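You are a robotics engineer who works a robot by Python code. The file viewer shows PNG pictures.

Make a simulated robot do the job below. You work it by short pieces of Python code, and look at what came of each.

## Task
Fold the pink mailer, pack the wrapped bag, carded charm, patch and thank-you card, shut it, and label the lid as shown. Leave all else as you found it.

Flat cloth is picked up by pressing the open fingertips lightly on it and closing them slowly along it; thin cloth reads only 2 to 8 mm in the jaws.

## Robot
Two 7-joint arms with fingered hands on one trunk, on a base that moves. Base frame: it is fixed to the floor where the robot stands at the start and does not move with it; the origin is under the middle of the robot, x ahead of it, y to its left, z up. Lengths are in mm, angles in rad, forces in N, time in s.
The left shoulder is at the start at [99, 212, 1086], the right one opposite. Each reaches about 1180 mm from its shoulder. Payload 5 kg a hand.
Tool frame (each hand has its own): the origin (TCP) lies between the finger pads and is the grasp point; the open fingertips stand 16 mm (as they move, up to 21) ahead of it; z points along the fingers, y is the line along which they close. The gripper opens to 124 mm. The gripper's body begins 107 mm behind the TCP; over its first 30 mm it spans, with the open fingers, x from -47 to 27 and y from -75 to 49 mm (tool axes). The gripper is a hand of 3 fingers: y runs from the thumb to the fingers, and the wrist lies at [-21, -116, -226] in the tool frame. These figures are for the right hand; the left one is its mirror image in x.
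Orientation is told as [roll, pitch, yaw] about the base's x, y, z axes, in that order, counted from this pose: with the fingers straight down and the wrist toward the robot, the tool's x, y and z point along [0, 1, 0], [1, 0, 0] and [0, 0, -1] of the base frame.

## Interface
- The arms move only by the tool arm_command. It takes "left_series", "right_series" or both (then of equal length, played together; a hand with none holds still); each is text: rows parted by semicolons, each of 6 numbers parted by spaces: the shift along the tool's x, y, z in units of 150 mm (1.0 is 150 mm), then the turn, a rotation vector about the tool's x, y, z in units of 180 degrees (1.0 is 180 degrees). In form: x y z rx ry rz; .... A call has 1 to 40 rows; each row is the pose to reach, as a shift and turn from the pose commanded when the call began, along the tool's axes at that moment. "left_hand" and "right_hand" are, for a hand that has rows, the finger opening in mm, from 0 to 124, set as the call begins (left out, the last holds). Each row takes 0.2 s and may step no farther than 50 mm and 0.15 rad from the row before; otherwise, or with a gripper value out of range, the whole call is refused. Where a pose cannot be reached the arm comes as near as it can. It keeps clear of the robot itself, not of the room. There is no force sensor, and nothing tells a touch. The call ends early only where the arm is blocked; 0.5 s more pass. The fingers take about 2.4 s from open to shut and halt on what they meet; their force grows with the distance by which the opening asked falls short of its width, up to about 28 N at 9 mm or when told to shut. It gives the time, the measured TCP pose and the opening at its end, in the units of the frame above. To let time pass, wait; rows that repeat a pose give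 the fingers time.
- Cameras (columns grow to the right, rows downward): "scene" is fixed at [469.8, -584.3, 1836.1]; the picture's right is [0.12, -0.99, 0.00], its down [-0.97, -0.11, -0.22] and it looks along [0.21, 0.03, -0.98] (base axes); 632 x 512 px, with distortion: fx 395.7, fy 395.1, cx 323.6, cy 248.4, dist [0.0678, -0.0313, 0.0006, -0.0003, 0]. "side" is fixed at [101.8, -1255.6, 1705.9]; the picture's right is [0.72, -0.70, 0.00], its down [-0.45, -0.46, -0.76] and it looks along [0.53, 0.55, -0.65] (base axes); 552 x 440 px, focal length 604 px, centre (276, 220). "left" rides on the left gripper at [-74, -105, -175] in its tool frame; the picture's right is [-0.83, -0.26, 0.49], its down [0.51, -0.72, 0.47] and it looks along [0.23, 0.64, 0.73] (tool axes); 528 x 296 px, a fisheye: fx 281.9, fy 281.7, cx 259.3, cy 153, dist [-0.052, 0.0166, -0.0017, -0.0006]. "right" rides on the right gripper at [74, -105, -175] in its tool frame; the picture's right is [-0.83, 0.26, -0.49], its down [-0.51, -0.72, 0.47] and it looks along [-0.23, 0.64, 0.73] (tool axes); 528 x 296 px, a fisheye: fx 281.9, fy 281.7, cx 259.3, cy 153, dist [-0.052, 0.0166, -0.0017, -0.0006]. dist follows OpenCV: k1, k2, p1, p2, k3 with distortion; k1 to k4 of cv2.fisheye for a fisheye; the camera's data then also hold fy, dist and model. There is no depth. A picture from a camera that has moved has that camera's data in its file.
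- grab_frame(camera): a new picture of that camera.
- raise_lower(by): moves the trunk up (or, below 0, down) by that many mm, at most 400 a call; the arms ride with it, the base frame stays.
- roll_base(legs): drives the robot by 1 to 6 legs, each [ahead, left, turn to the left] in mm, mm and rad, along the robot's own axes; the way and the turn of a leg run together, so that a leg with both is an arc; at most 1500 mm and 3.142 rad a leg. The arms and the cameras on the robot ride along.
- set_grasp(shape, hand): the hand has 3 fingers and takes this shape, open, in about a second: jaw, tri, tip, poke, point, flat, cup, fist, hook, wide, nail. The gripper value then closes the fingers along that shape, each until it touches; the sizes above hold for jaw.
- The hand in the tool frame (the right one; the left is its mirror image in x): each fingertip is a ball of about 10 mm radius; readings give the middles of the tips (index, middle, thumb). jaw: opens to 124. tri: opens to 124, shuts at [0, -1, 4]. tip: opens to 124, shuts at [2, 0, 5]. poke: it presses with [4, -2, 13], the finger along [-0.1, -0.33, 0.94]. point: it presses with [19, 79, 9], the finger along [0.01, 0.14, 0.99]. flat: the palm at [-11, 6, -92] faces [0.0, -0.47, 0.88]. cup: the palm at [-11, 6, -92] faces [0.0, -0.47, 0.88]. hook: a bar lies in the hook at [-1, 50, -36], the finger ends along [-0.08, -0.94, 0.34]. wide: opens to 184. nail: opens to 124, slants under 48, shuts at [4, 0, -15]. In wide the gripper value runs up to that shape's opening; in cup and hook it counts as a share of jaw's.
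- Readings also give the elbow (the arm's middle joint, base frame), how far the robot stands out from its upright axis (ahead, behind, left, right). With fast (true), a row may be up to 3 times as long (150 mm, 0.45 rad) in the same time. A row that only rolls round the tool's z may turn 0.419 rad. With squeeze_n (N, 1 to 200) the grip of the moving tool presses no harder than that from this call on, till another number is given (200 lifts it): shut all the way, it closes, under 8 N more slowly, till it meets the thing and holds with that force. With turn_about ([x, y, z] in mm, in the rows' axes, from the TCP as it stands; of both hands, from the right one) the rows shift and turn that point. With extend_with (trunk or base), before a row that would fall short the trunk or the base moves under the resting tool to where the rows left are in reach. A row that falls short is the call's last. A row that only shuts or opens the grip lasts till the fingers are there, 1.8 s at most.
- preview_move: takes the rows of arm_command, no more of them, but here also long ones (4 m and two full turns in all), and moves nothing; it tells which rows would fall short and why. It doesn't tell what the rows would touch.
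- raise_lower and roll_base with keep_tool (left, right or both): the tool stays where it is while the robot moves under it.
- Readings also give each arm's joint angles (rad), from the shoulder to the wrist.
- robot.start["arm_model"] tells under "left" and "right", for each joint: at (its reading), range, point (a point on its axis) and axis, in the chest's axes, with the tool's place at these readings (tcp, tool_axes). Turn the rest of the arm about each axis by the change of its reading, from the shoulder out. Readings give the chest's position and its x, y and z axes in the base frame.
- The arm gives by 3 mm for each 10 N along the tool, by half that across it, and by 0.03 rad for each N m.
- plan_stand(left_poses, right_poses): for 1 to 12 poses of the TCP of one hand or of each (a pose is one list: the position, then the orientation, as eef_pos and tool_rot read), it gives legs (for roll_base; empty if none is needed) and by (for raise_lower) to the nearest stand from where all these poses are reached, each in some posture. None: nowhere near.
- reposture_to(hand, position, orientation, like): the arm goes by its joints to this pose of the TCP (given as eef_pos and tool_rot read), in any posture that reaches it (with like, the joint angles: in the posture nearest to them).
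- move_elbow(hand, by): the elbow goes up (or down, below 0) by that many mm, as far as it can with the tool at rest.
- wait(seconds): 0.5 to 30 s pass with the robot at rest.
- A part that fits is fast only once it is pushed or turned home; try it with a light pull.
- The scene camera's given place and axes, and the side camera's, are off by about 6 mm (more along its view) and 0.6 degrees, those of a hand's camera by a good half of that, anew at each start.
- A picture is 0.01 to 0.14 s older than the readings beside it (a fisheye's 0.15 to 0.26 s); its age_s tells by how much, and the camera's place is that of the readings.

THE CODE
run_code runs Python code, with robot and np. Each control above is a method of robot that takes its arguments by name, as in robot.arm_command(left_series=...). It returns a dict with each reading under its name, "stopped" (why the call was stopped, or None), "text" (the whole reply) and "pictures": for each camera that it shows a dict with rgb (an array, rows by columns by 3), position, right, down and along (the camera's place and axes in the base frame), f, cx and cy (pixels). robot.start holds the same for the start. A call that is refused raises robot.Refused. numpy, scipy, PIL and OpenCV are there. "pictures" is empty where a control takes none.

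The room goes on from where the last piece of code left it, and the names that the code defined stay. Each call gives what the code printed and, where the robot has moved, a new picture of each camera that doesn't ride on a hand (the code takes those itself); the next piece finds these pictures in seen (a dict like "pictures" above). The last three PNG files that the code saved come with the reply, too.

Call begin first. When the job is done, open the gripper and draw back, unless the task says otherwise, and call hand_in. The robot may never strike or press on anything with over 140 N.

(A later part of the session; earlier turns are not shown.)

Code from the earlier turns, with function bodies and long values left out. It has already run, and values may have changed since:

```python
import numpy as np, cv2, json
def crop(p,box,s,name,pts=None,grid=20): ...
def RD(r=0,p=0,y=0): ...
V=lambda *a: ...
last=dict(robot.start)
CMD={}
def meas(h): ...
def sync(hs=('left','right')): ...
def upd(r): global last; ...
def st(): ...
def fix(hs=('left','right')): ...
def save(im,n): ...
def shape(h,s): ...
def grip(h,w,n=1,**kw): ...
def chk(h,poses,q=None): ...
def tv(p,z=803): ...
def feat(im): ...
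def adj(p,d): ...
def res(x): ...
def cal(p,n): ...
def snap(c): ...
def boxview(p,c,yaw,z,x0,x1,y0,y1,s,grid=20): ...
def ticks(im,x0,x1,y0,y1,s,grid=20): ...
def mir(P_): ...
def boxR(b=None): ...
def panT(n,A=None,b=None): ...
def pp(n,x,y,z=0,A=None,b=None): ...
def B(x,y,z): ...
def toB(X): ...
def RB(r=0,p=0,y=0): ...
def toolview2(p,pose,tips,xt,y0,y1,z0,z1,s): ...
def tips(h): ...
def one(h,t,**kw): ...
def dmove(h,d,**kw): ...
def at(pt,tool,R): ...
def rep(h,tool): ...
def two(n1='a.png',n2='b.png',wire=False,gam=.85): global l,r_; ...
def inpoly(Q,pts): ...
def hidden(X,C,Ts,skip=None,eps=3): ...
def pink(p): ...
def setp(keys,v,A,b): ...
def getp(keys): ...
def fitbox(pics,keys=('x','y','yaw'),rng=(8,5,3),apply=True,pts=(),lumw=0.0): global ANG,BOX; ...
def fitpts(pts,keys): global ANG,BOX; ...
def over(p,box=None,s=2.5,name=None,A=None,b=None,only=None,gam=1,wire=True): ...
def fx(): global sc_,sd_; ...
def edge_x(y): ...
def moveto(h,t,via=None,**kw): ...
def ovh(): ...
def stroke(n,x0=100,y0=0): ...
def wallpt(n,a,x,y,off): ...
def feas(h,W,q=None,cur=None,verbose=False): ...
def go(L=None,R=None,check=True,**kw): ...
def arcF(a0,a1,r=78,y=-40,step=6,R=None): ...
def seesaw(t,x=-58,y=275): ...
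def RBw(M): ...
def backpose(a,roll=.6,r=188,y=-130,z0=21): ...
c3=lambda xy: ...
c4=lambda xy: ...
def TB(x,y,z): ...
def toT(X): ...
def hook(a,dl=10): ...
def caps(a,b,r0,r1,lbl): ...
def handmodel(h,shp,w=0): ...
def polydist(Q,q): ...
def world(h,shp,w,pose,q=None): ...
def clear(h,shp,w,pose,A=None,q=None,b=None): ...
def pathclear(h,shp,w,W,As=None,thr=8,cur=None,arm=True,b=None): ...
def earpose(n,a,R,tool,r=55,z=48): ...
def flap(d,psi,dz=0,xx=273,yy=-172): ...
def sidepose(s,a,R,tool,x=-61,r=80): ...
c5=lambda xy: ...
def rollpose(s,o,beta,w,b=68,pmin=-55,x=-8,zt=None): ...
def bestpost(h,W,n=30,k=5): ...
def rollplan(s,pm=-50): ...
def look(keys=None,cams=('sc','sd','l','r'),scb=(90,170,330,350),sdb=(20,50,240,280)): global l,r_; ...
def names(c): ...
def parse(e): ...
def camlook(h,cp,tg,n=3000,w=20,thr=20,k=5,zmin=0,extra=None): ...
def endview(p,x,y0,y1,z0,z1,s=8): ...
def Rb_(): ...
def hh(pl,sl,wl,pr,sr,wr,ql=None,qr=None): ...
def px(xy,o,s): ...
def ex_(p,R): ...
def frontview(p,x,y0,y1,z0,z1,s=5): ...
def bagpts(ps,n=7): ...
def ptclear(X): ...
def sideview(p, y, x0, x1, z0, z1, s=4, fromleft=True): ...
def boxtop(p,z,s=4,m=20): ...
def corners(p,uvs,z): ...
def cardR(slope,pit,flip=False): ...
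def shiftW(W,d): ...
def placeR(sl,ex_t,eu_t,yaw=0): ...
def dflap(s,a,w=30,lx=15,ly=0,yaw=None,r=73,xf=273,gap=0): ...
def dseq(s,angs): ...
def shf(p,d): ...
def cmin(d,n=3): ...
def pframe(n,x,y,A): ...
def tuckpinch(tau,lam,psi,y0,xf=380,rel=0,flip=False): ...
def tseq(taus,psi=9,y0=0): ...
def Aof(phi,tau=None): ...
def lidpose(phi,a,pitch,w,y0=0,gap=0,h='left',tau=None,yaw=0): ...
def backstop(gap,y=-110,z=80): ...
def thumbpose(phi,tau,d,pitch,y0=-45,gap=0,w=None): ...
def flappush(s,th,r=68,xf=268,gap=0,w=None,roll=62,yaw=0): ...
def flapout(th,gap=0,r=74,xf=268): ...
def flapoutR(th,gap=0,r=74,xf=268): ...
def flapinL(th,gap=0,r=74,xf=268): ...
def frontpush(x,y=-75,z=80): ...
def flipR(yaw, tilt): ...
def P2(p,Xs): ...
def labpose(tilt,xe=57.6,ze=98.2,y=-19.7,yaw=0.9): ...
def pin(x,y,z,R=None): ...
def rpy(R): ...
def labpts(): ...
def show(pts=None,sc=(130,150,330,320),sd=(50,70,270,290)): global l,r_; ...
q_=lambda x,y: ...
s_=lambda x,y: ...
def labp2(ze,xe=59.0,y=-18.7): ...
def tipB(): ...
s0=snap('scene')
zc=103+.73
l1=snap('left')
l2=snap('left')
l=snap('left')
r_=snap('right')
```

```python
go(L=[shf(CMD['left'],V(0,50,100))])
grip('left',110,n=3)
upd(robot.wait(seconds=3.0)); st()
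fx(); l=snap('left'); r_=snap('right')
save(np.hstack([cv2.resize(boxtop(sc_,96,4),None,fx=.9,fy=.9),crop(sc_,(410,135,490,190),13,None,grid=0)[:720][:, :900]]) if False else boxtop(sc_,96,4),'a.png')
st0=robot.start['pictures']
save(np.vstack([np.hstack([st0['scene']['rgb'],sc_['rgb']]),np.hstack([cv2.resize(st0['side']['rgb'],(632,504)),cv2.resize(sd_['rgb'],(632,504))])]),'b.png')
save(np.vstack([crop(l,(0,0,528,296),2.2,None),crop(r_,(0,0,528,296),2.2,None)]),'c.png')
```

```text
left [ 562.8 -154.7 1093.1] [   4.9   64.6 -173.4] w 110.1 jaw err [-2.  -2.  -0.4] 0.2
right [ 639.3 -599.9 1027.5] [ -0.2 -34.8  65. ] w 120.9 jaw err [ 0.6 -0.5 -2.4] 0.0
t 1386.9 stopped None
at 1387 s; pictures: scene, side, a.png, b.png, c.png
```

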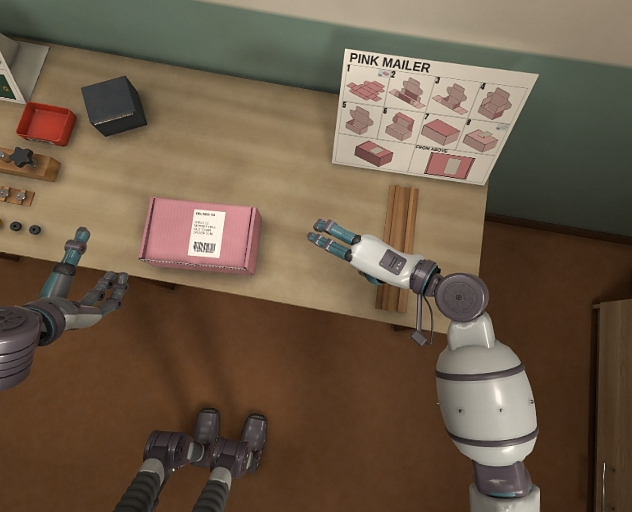

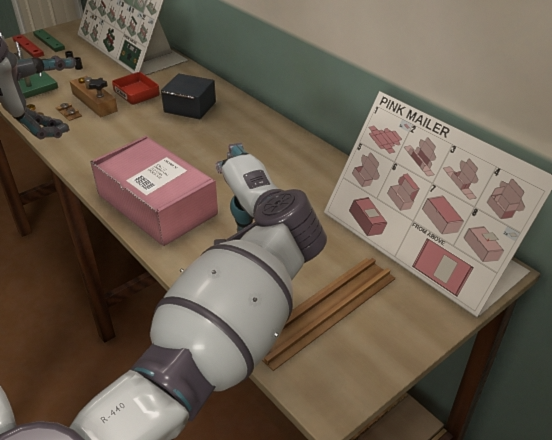

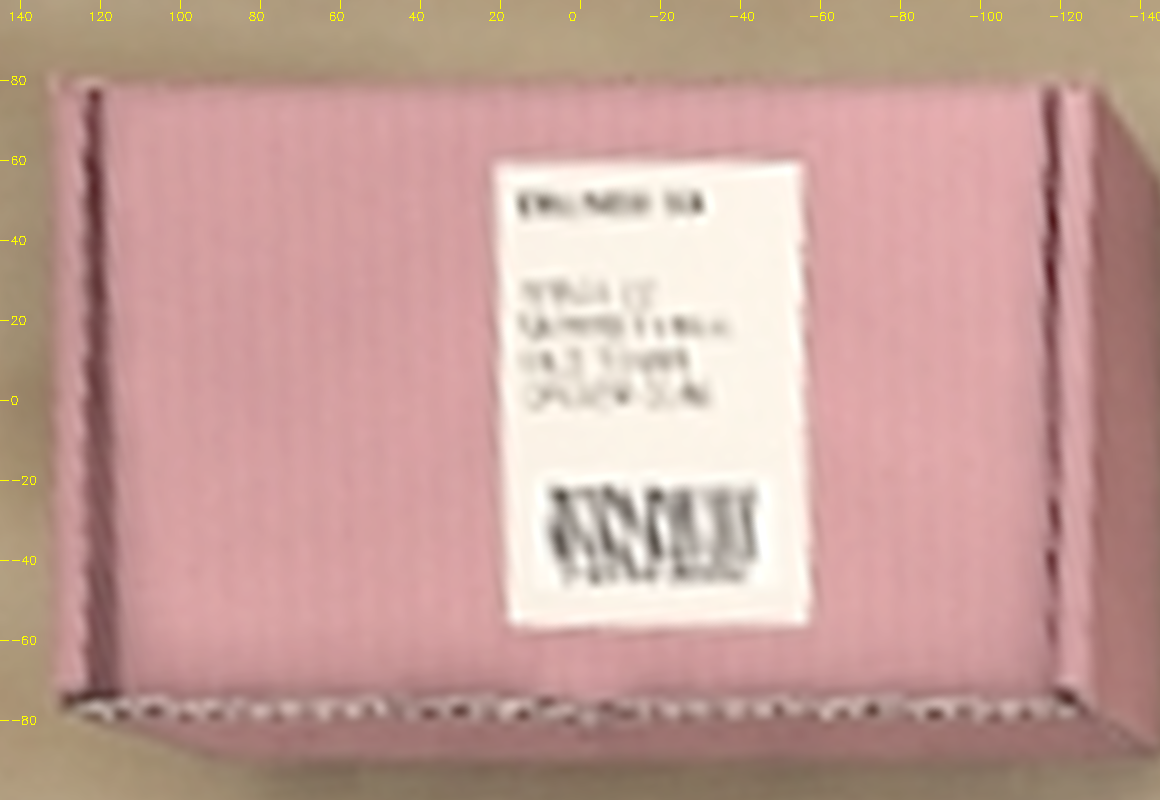

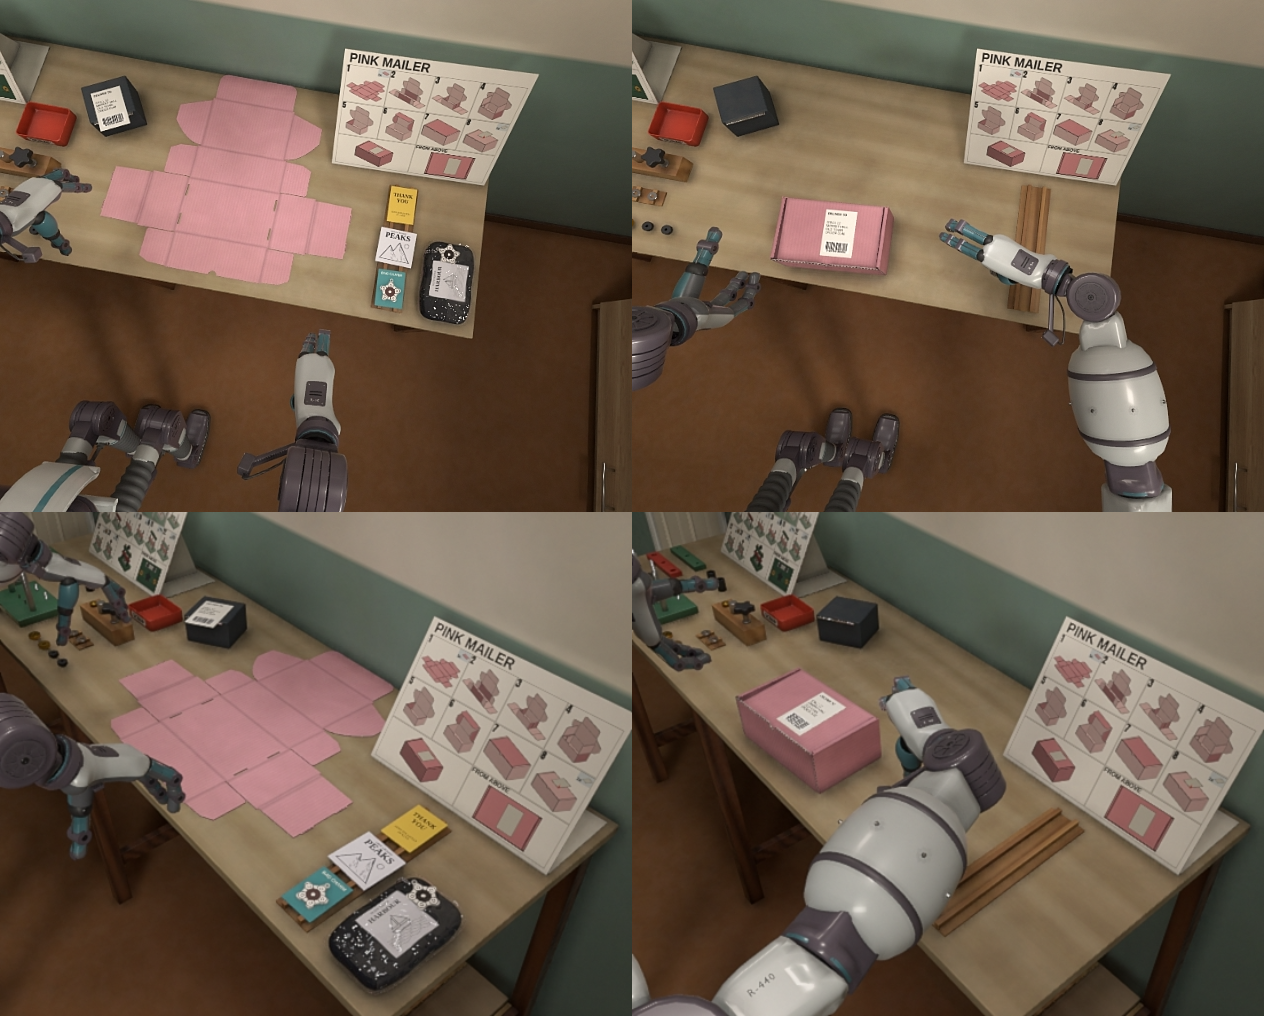

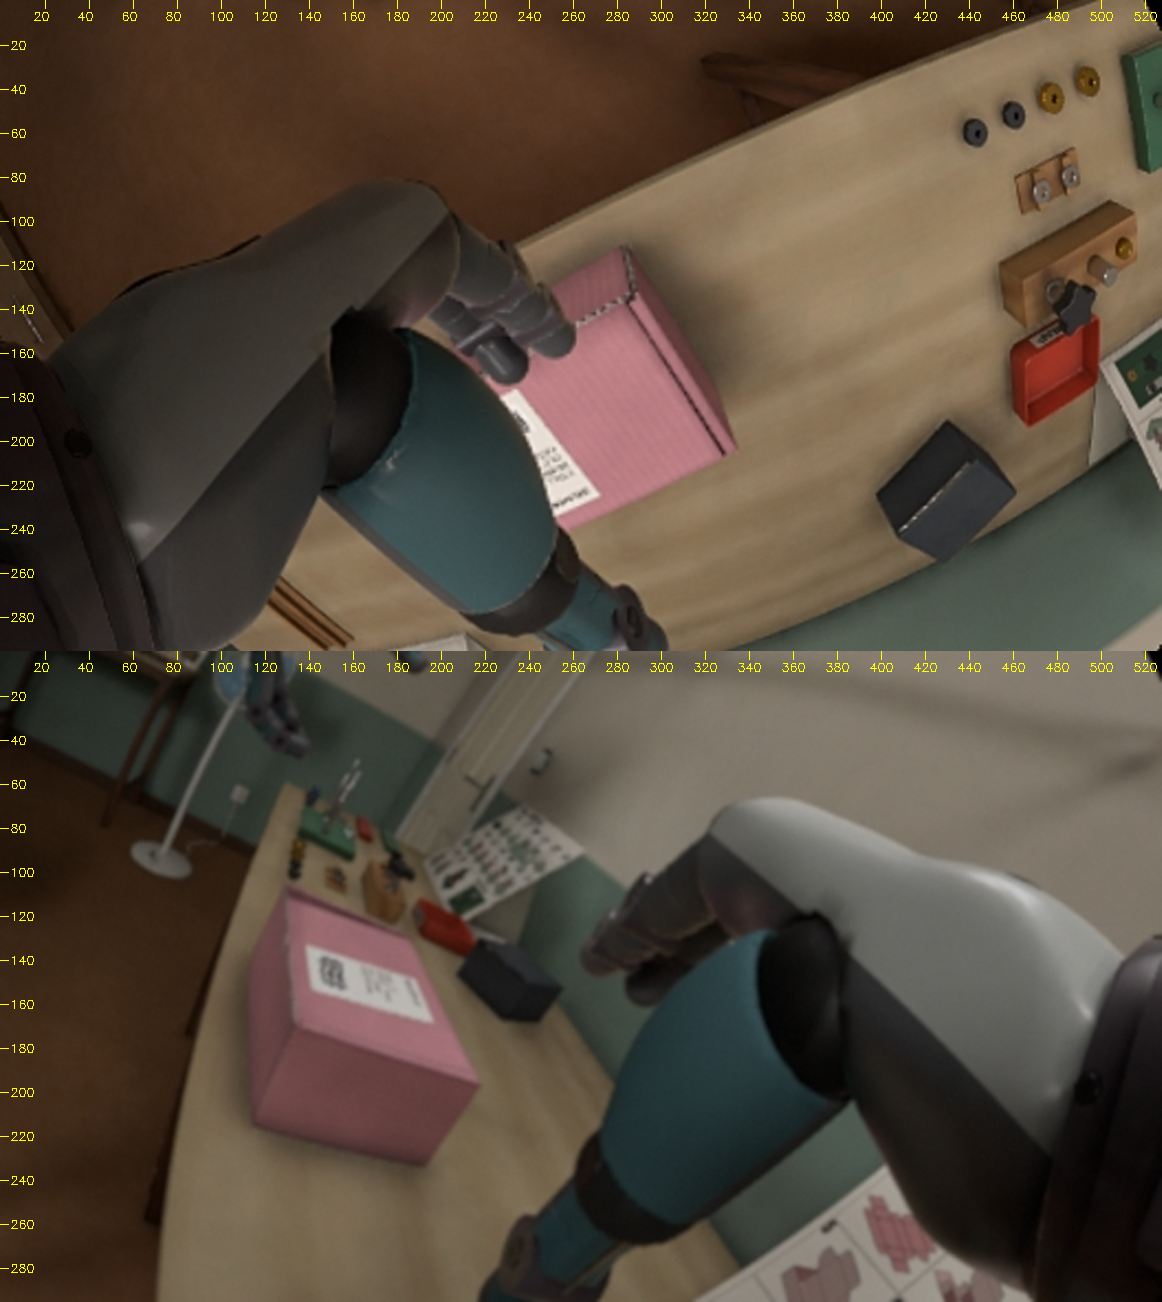

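```python
s1=sc_; d1=sd_
upd(robot.wait(seconds=15)); fx()
save(np.vstack([np.hstack([crop(s1,(125,185,275,285),6,None),crop(sc_,(125,185,275,285),6,None)]),np.hstack([crop(d1,(80,130,230,250),6,None),crop(sd_,(80,130,230,250),6,None)])]),'a.png')
st()
```

```text
left [ 562.8 -154.7 1093.1] [   4.9   64.6 -173.4] w 110.1 jaw err [-2.  -2.  -0.4] 0.2
right [ 639.3 -599.9 1027.5] [ -0.2 -34.8  65. ] w 120.9 jaw err [ 0.6 -0.5 -2.4] 0.0
t 1401.9 stopped None
at 1402 s; pictures: scene, side, a.png
```

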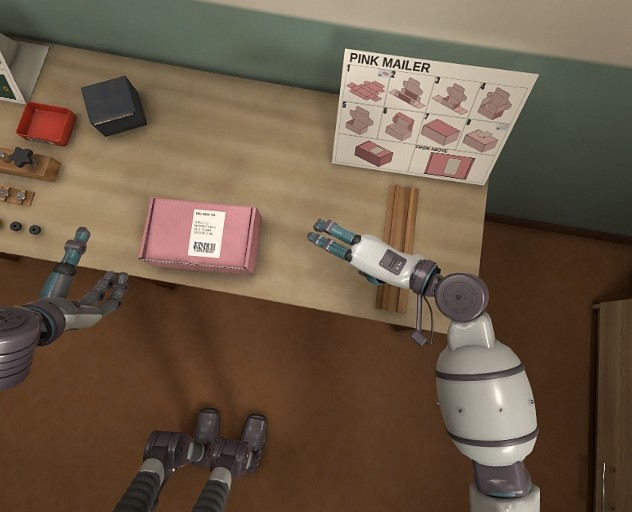

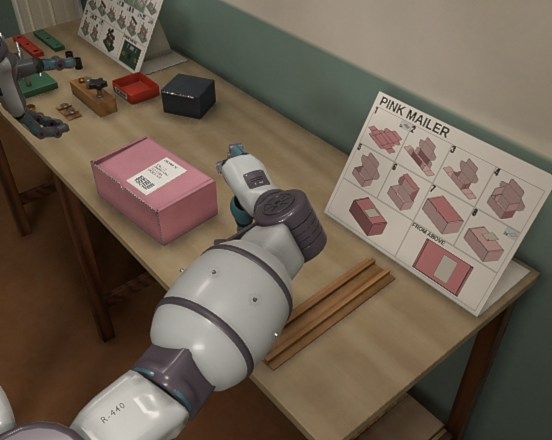

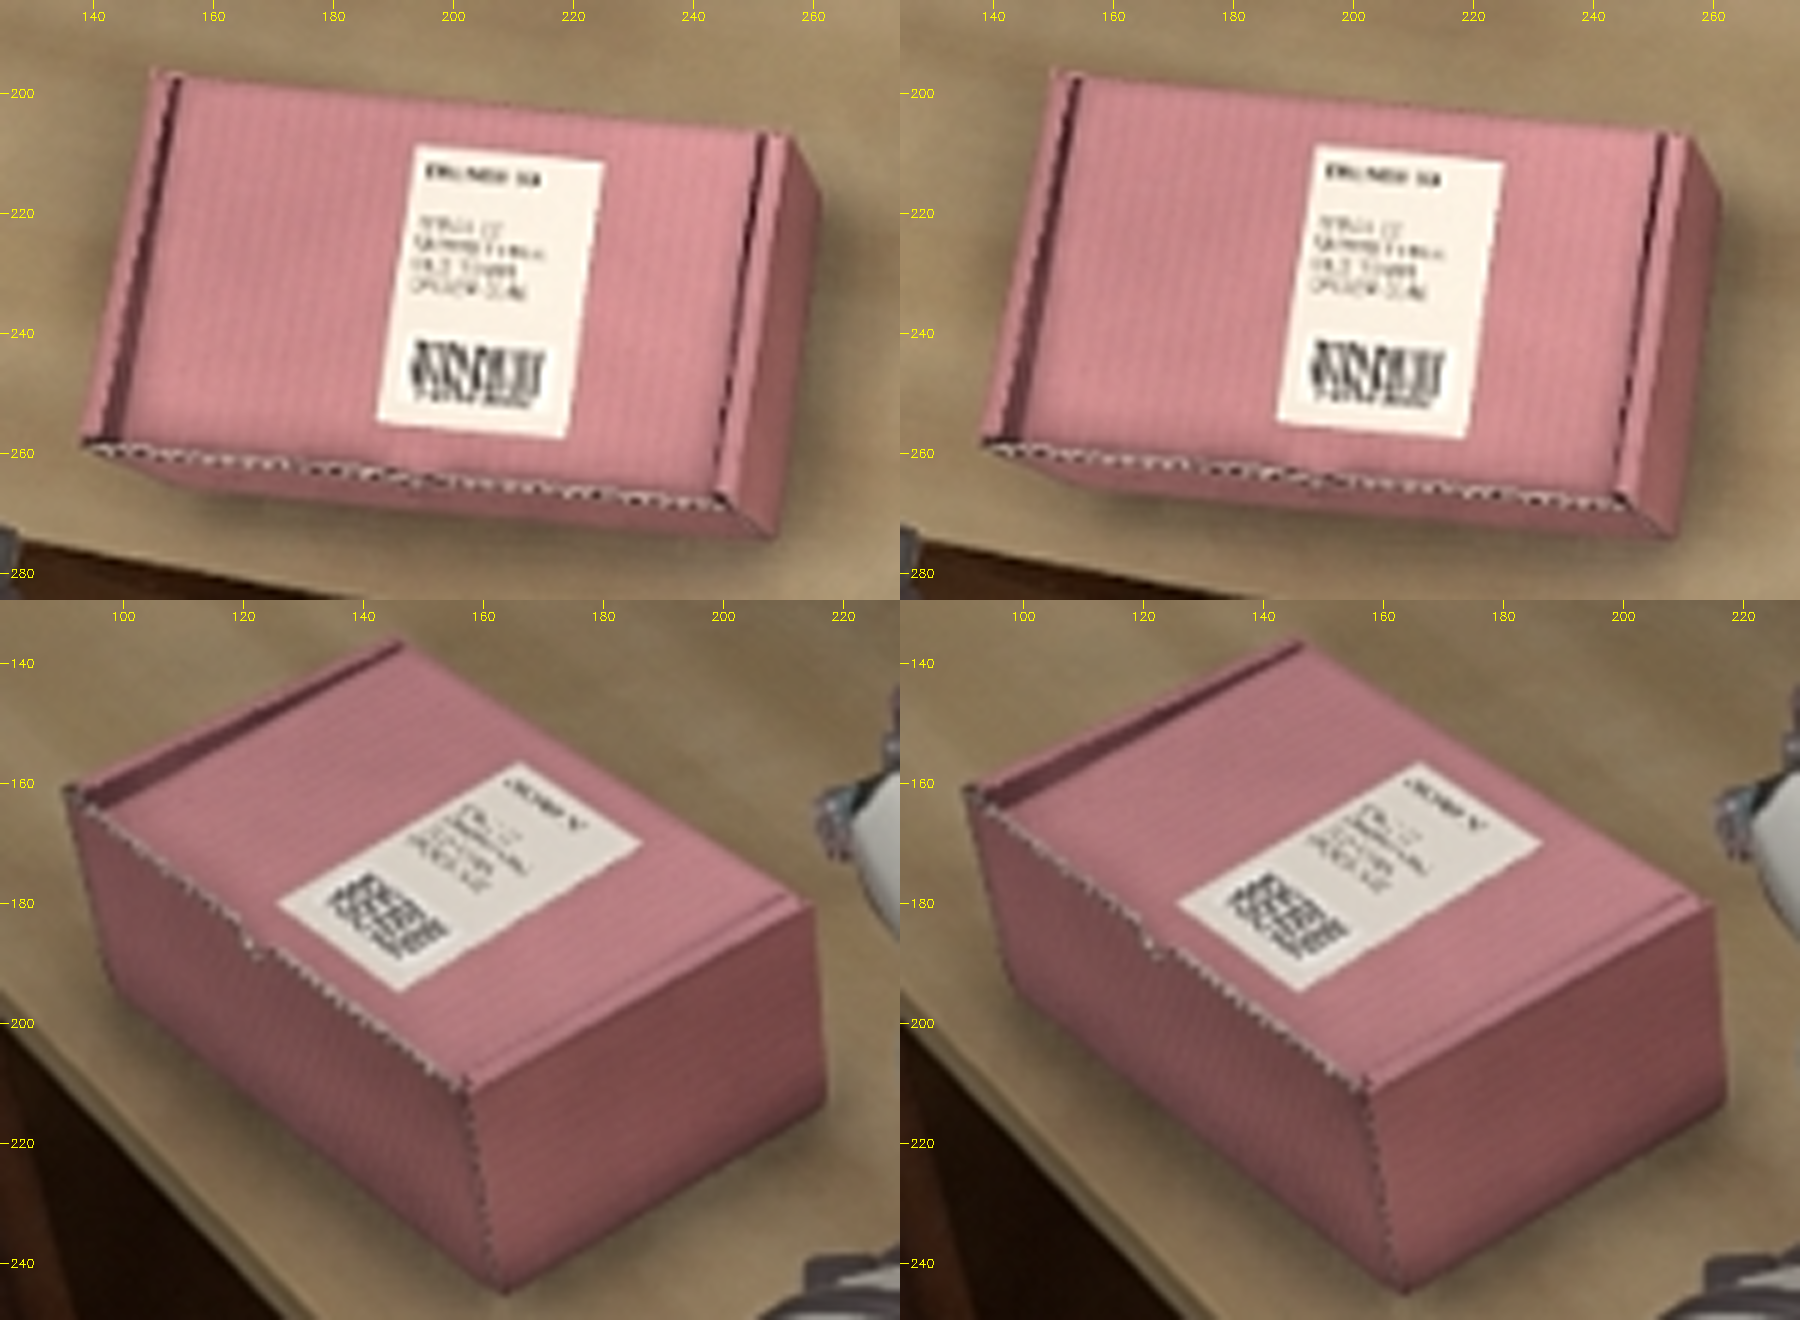

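Request:
hand_in()

```text
Handed in.
```

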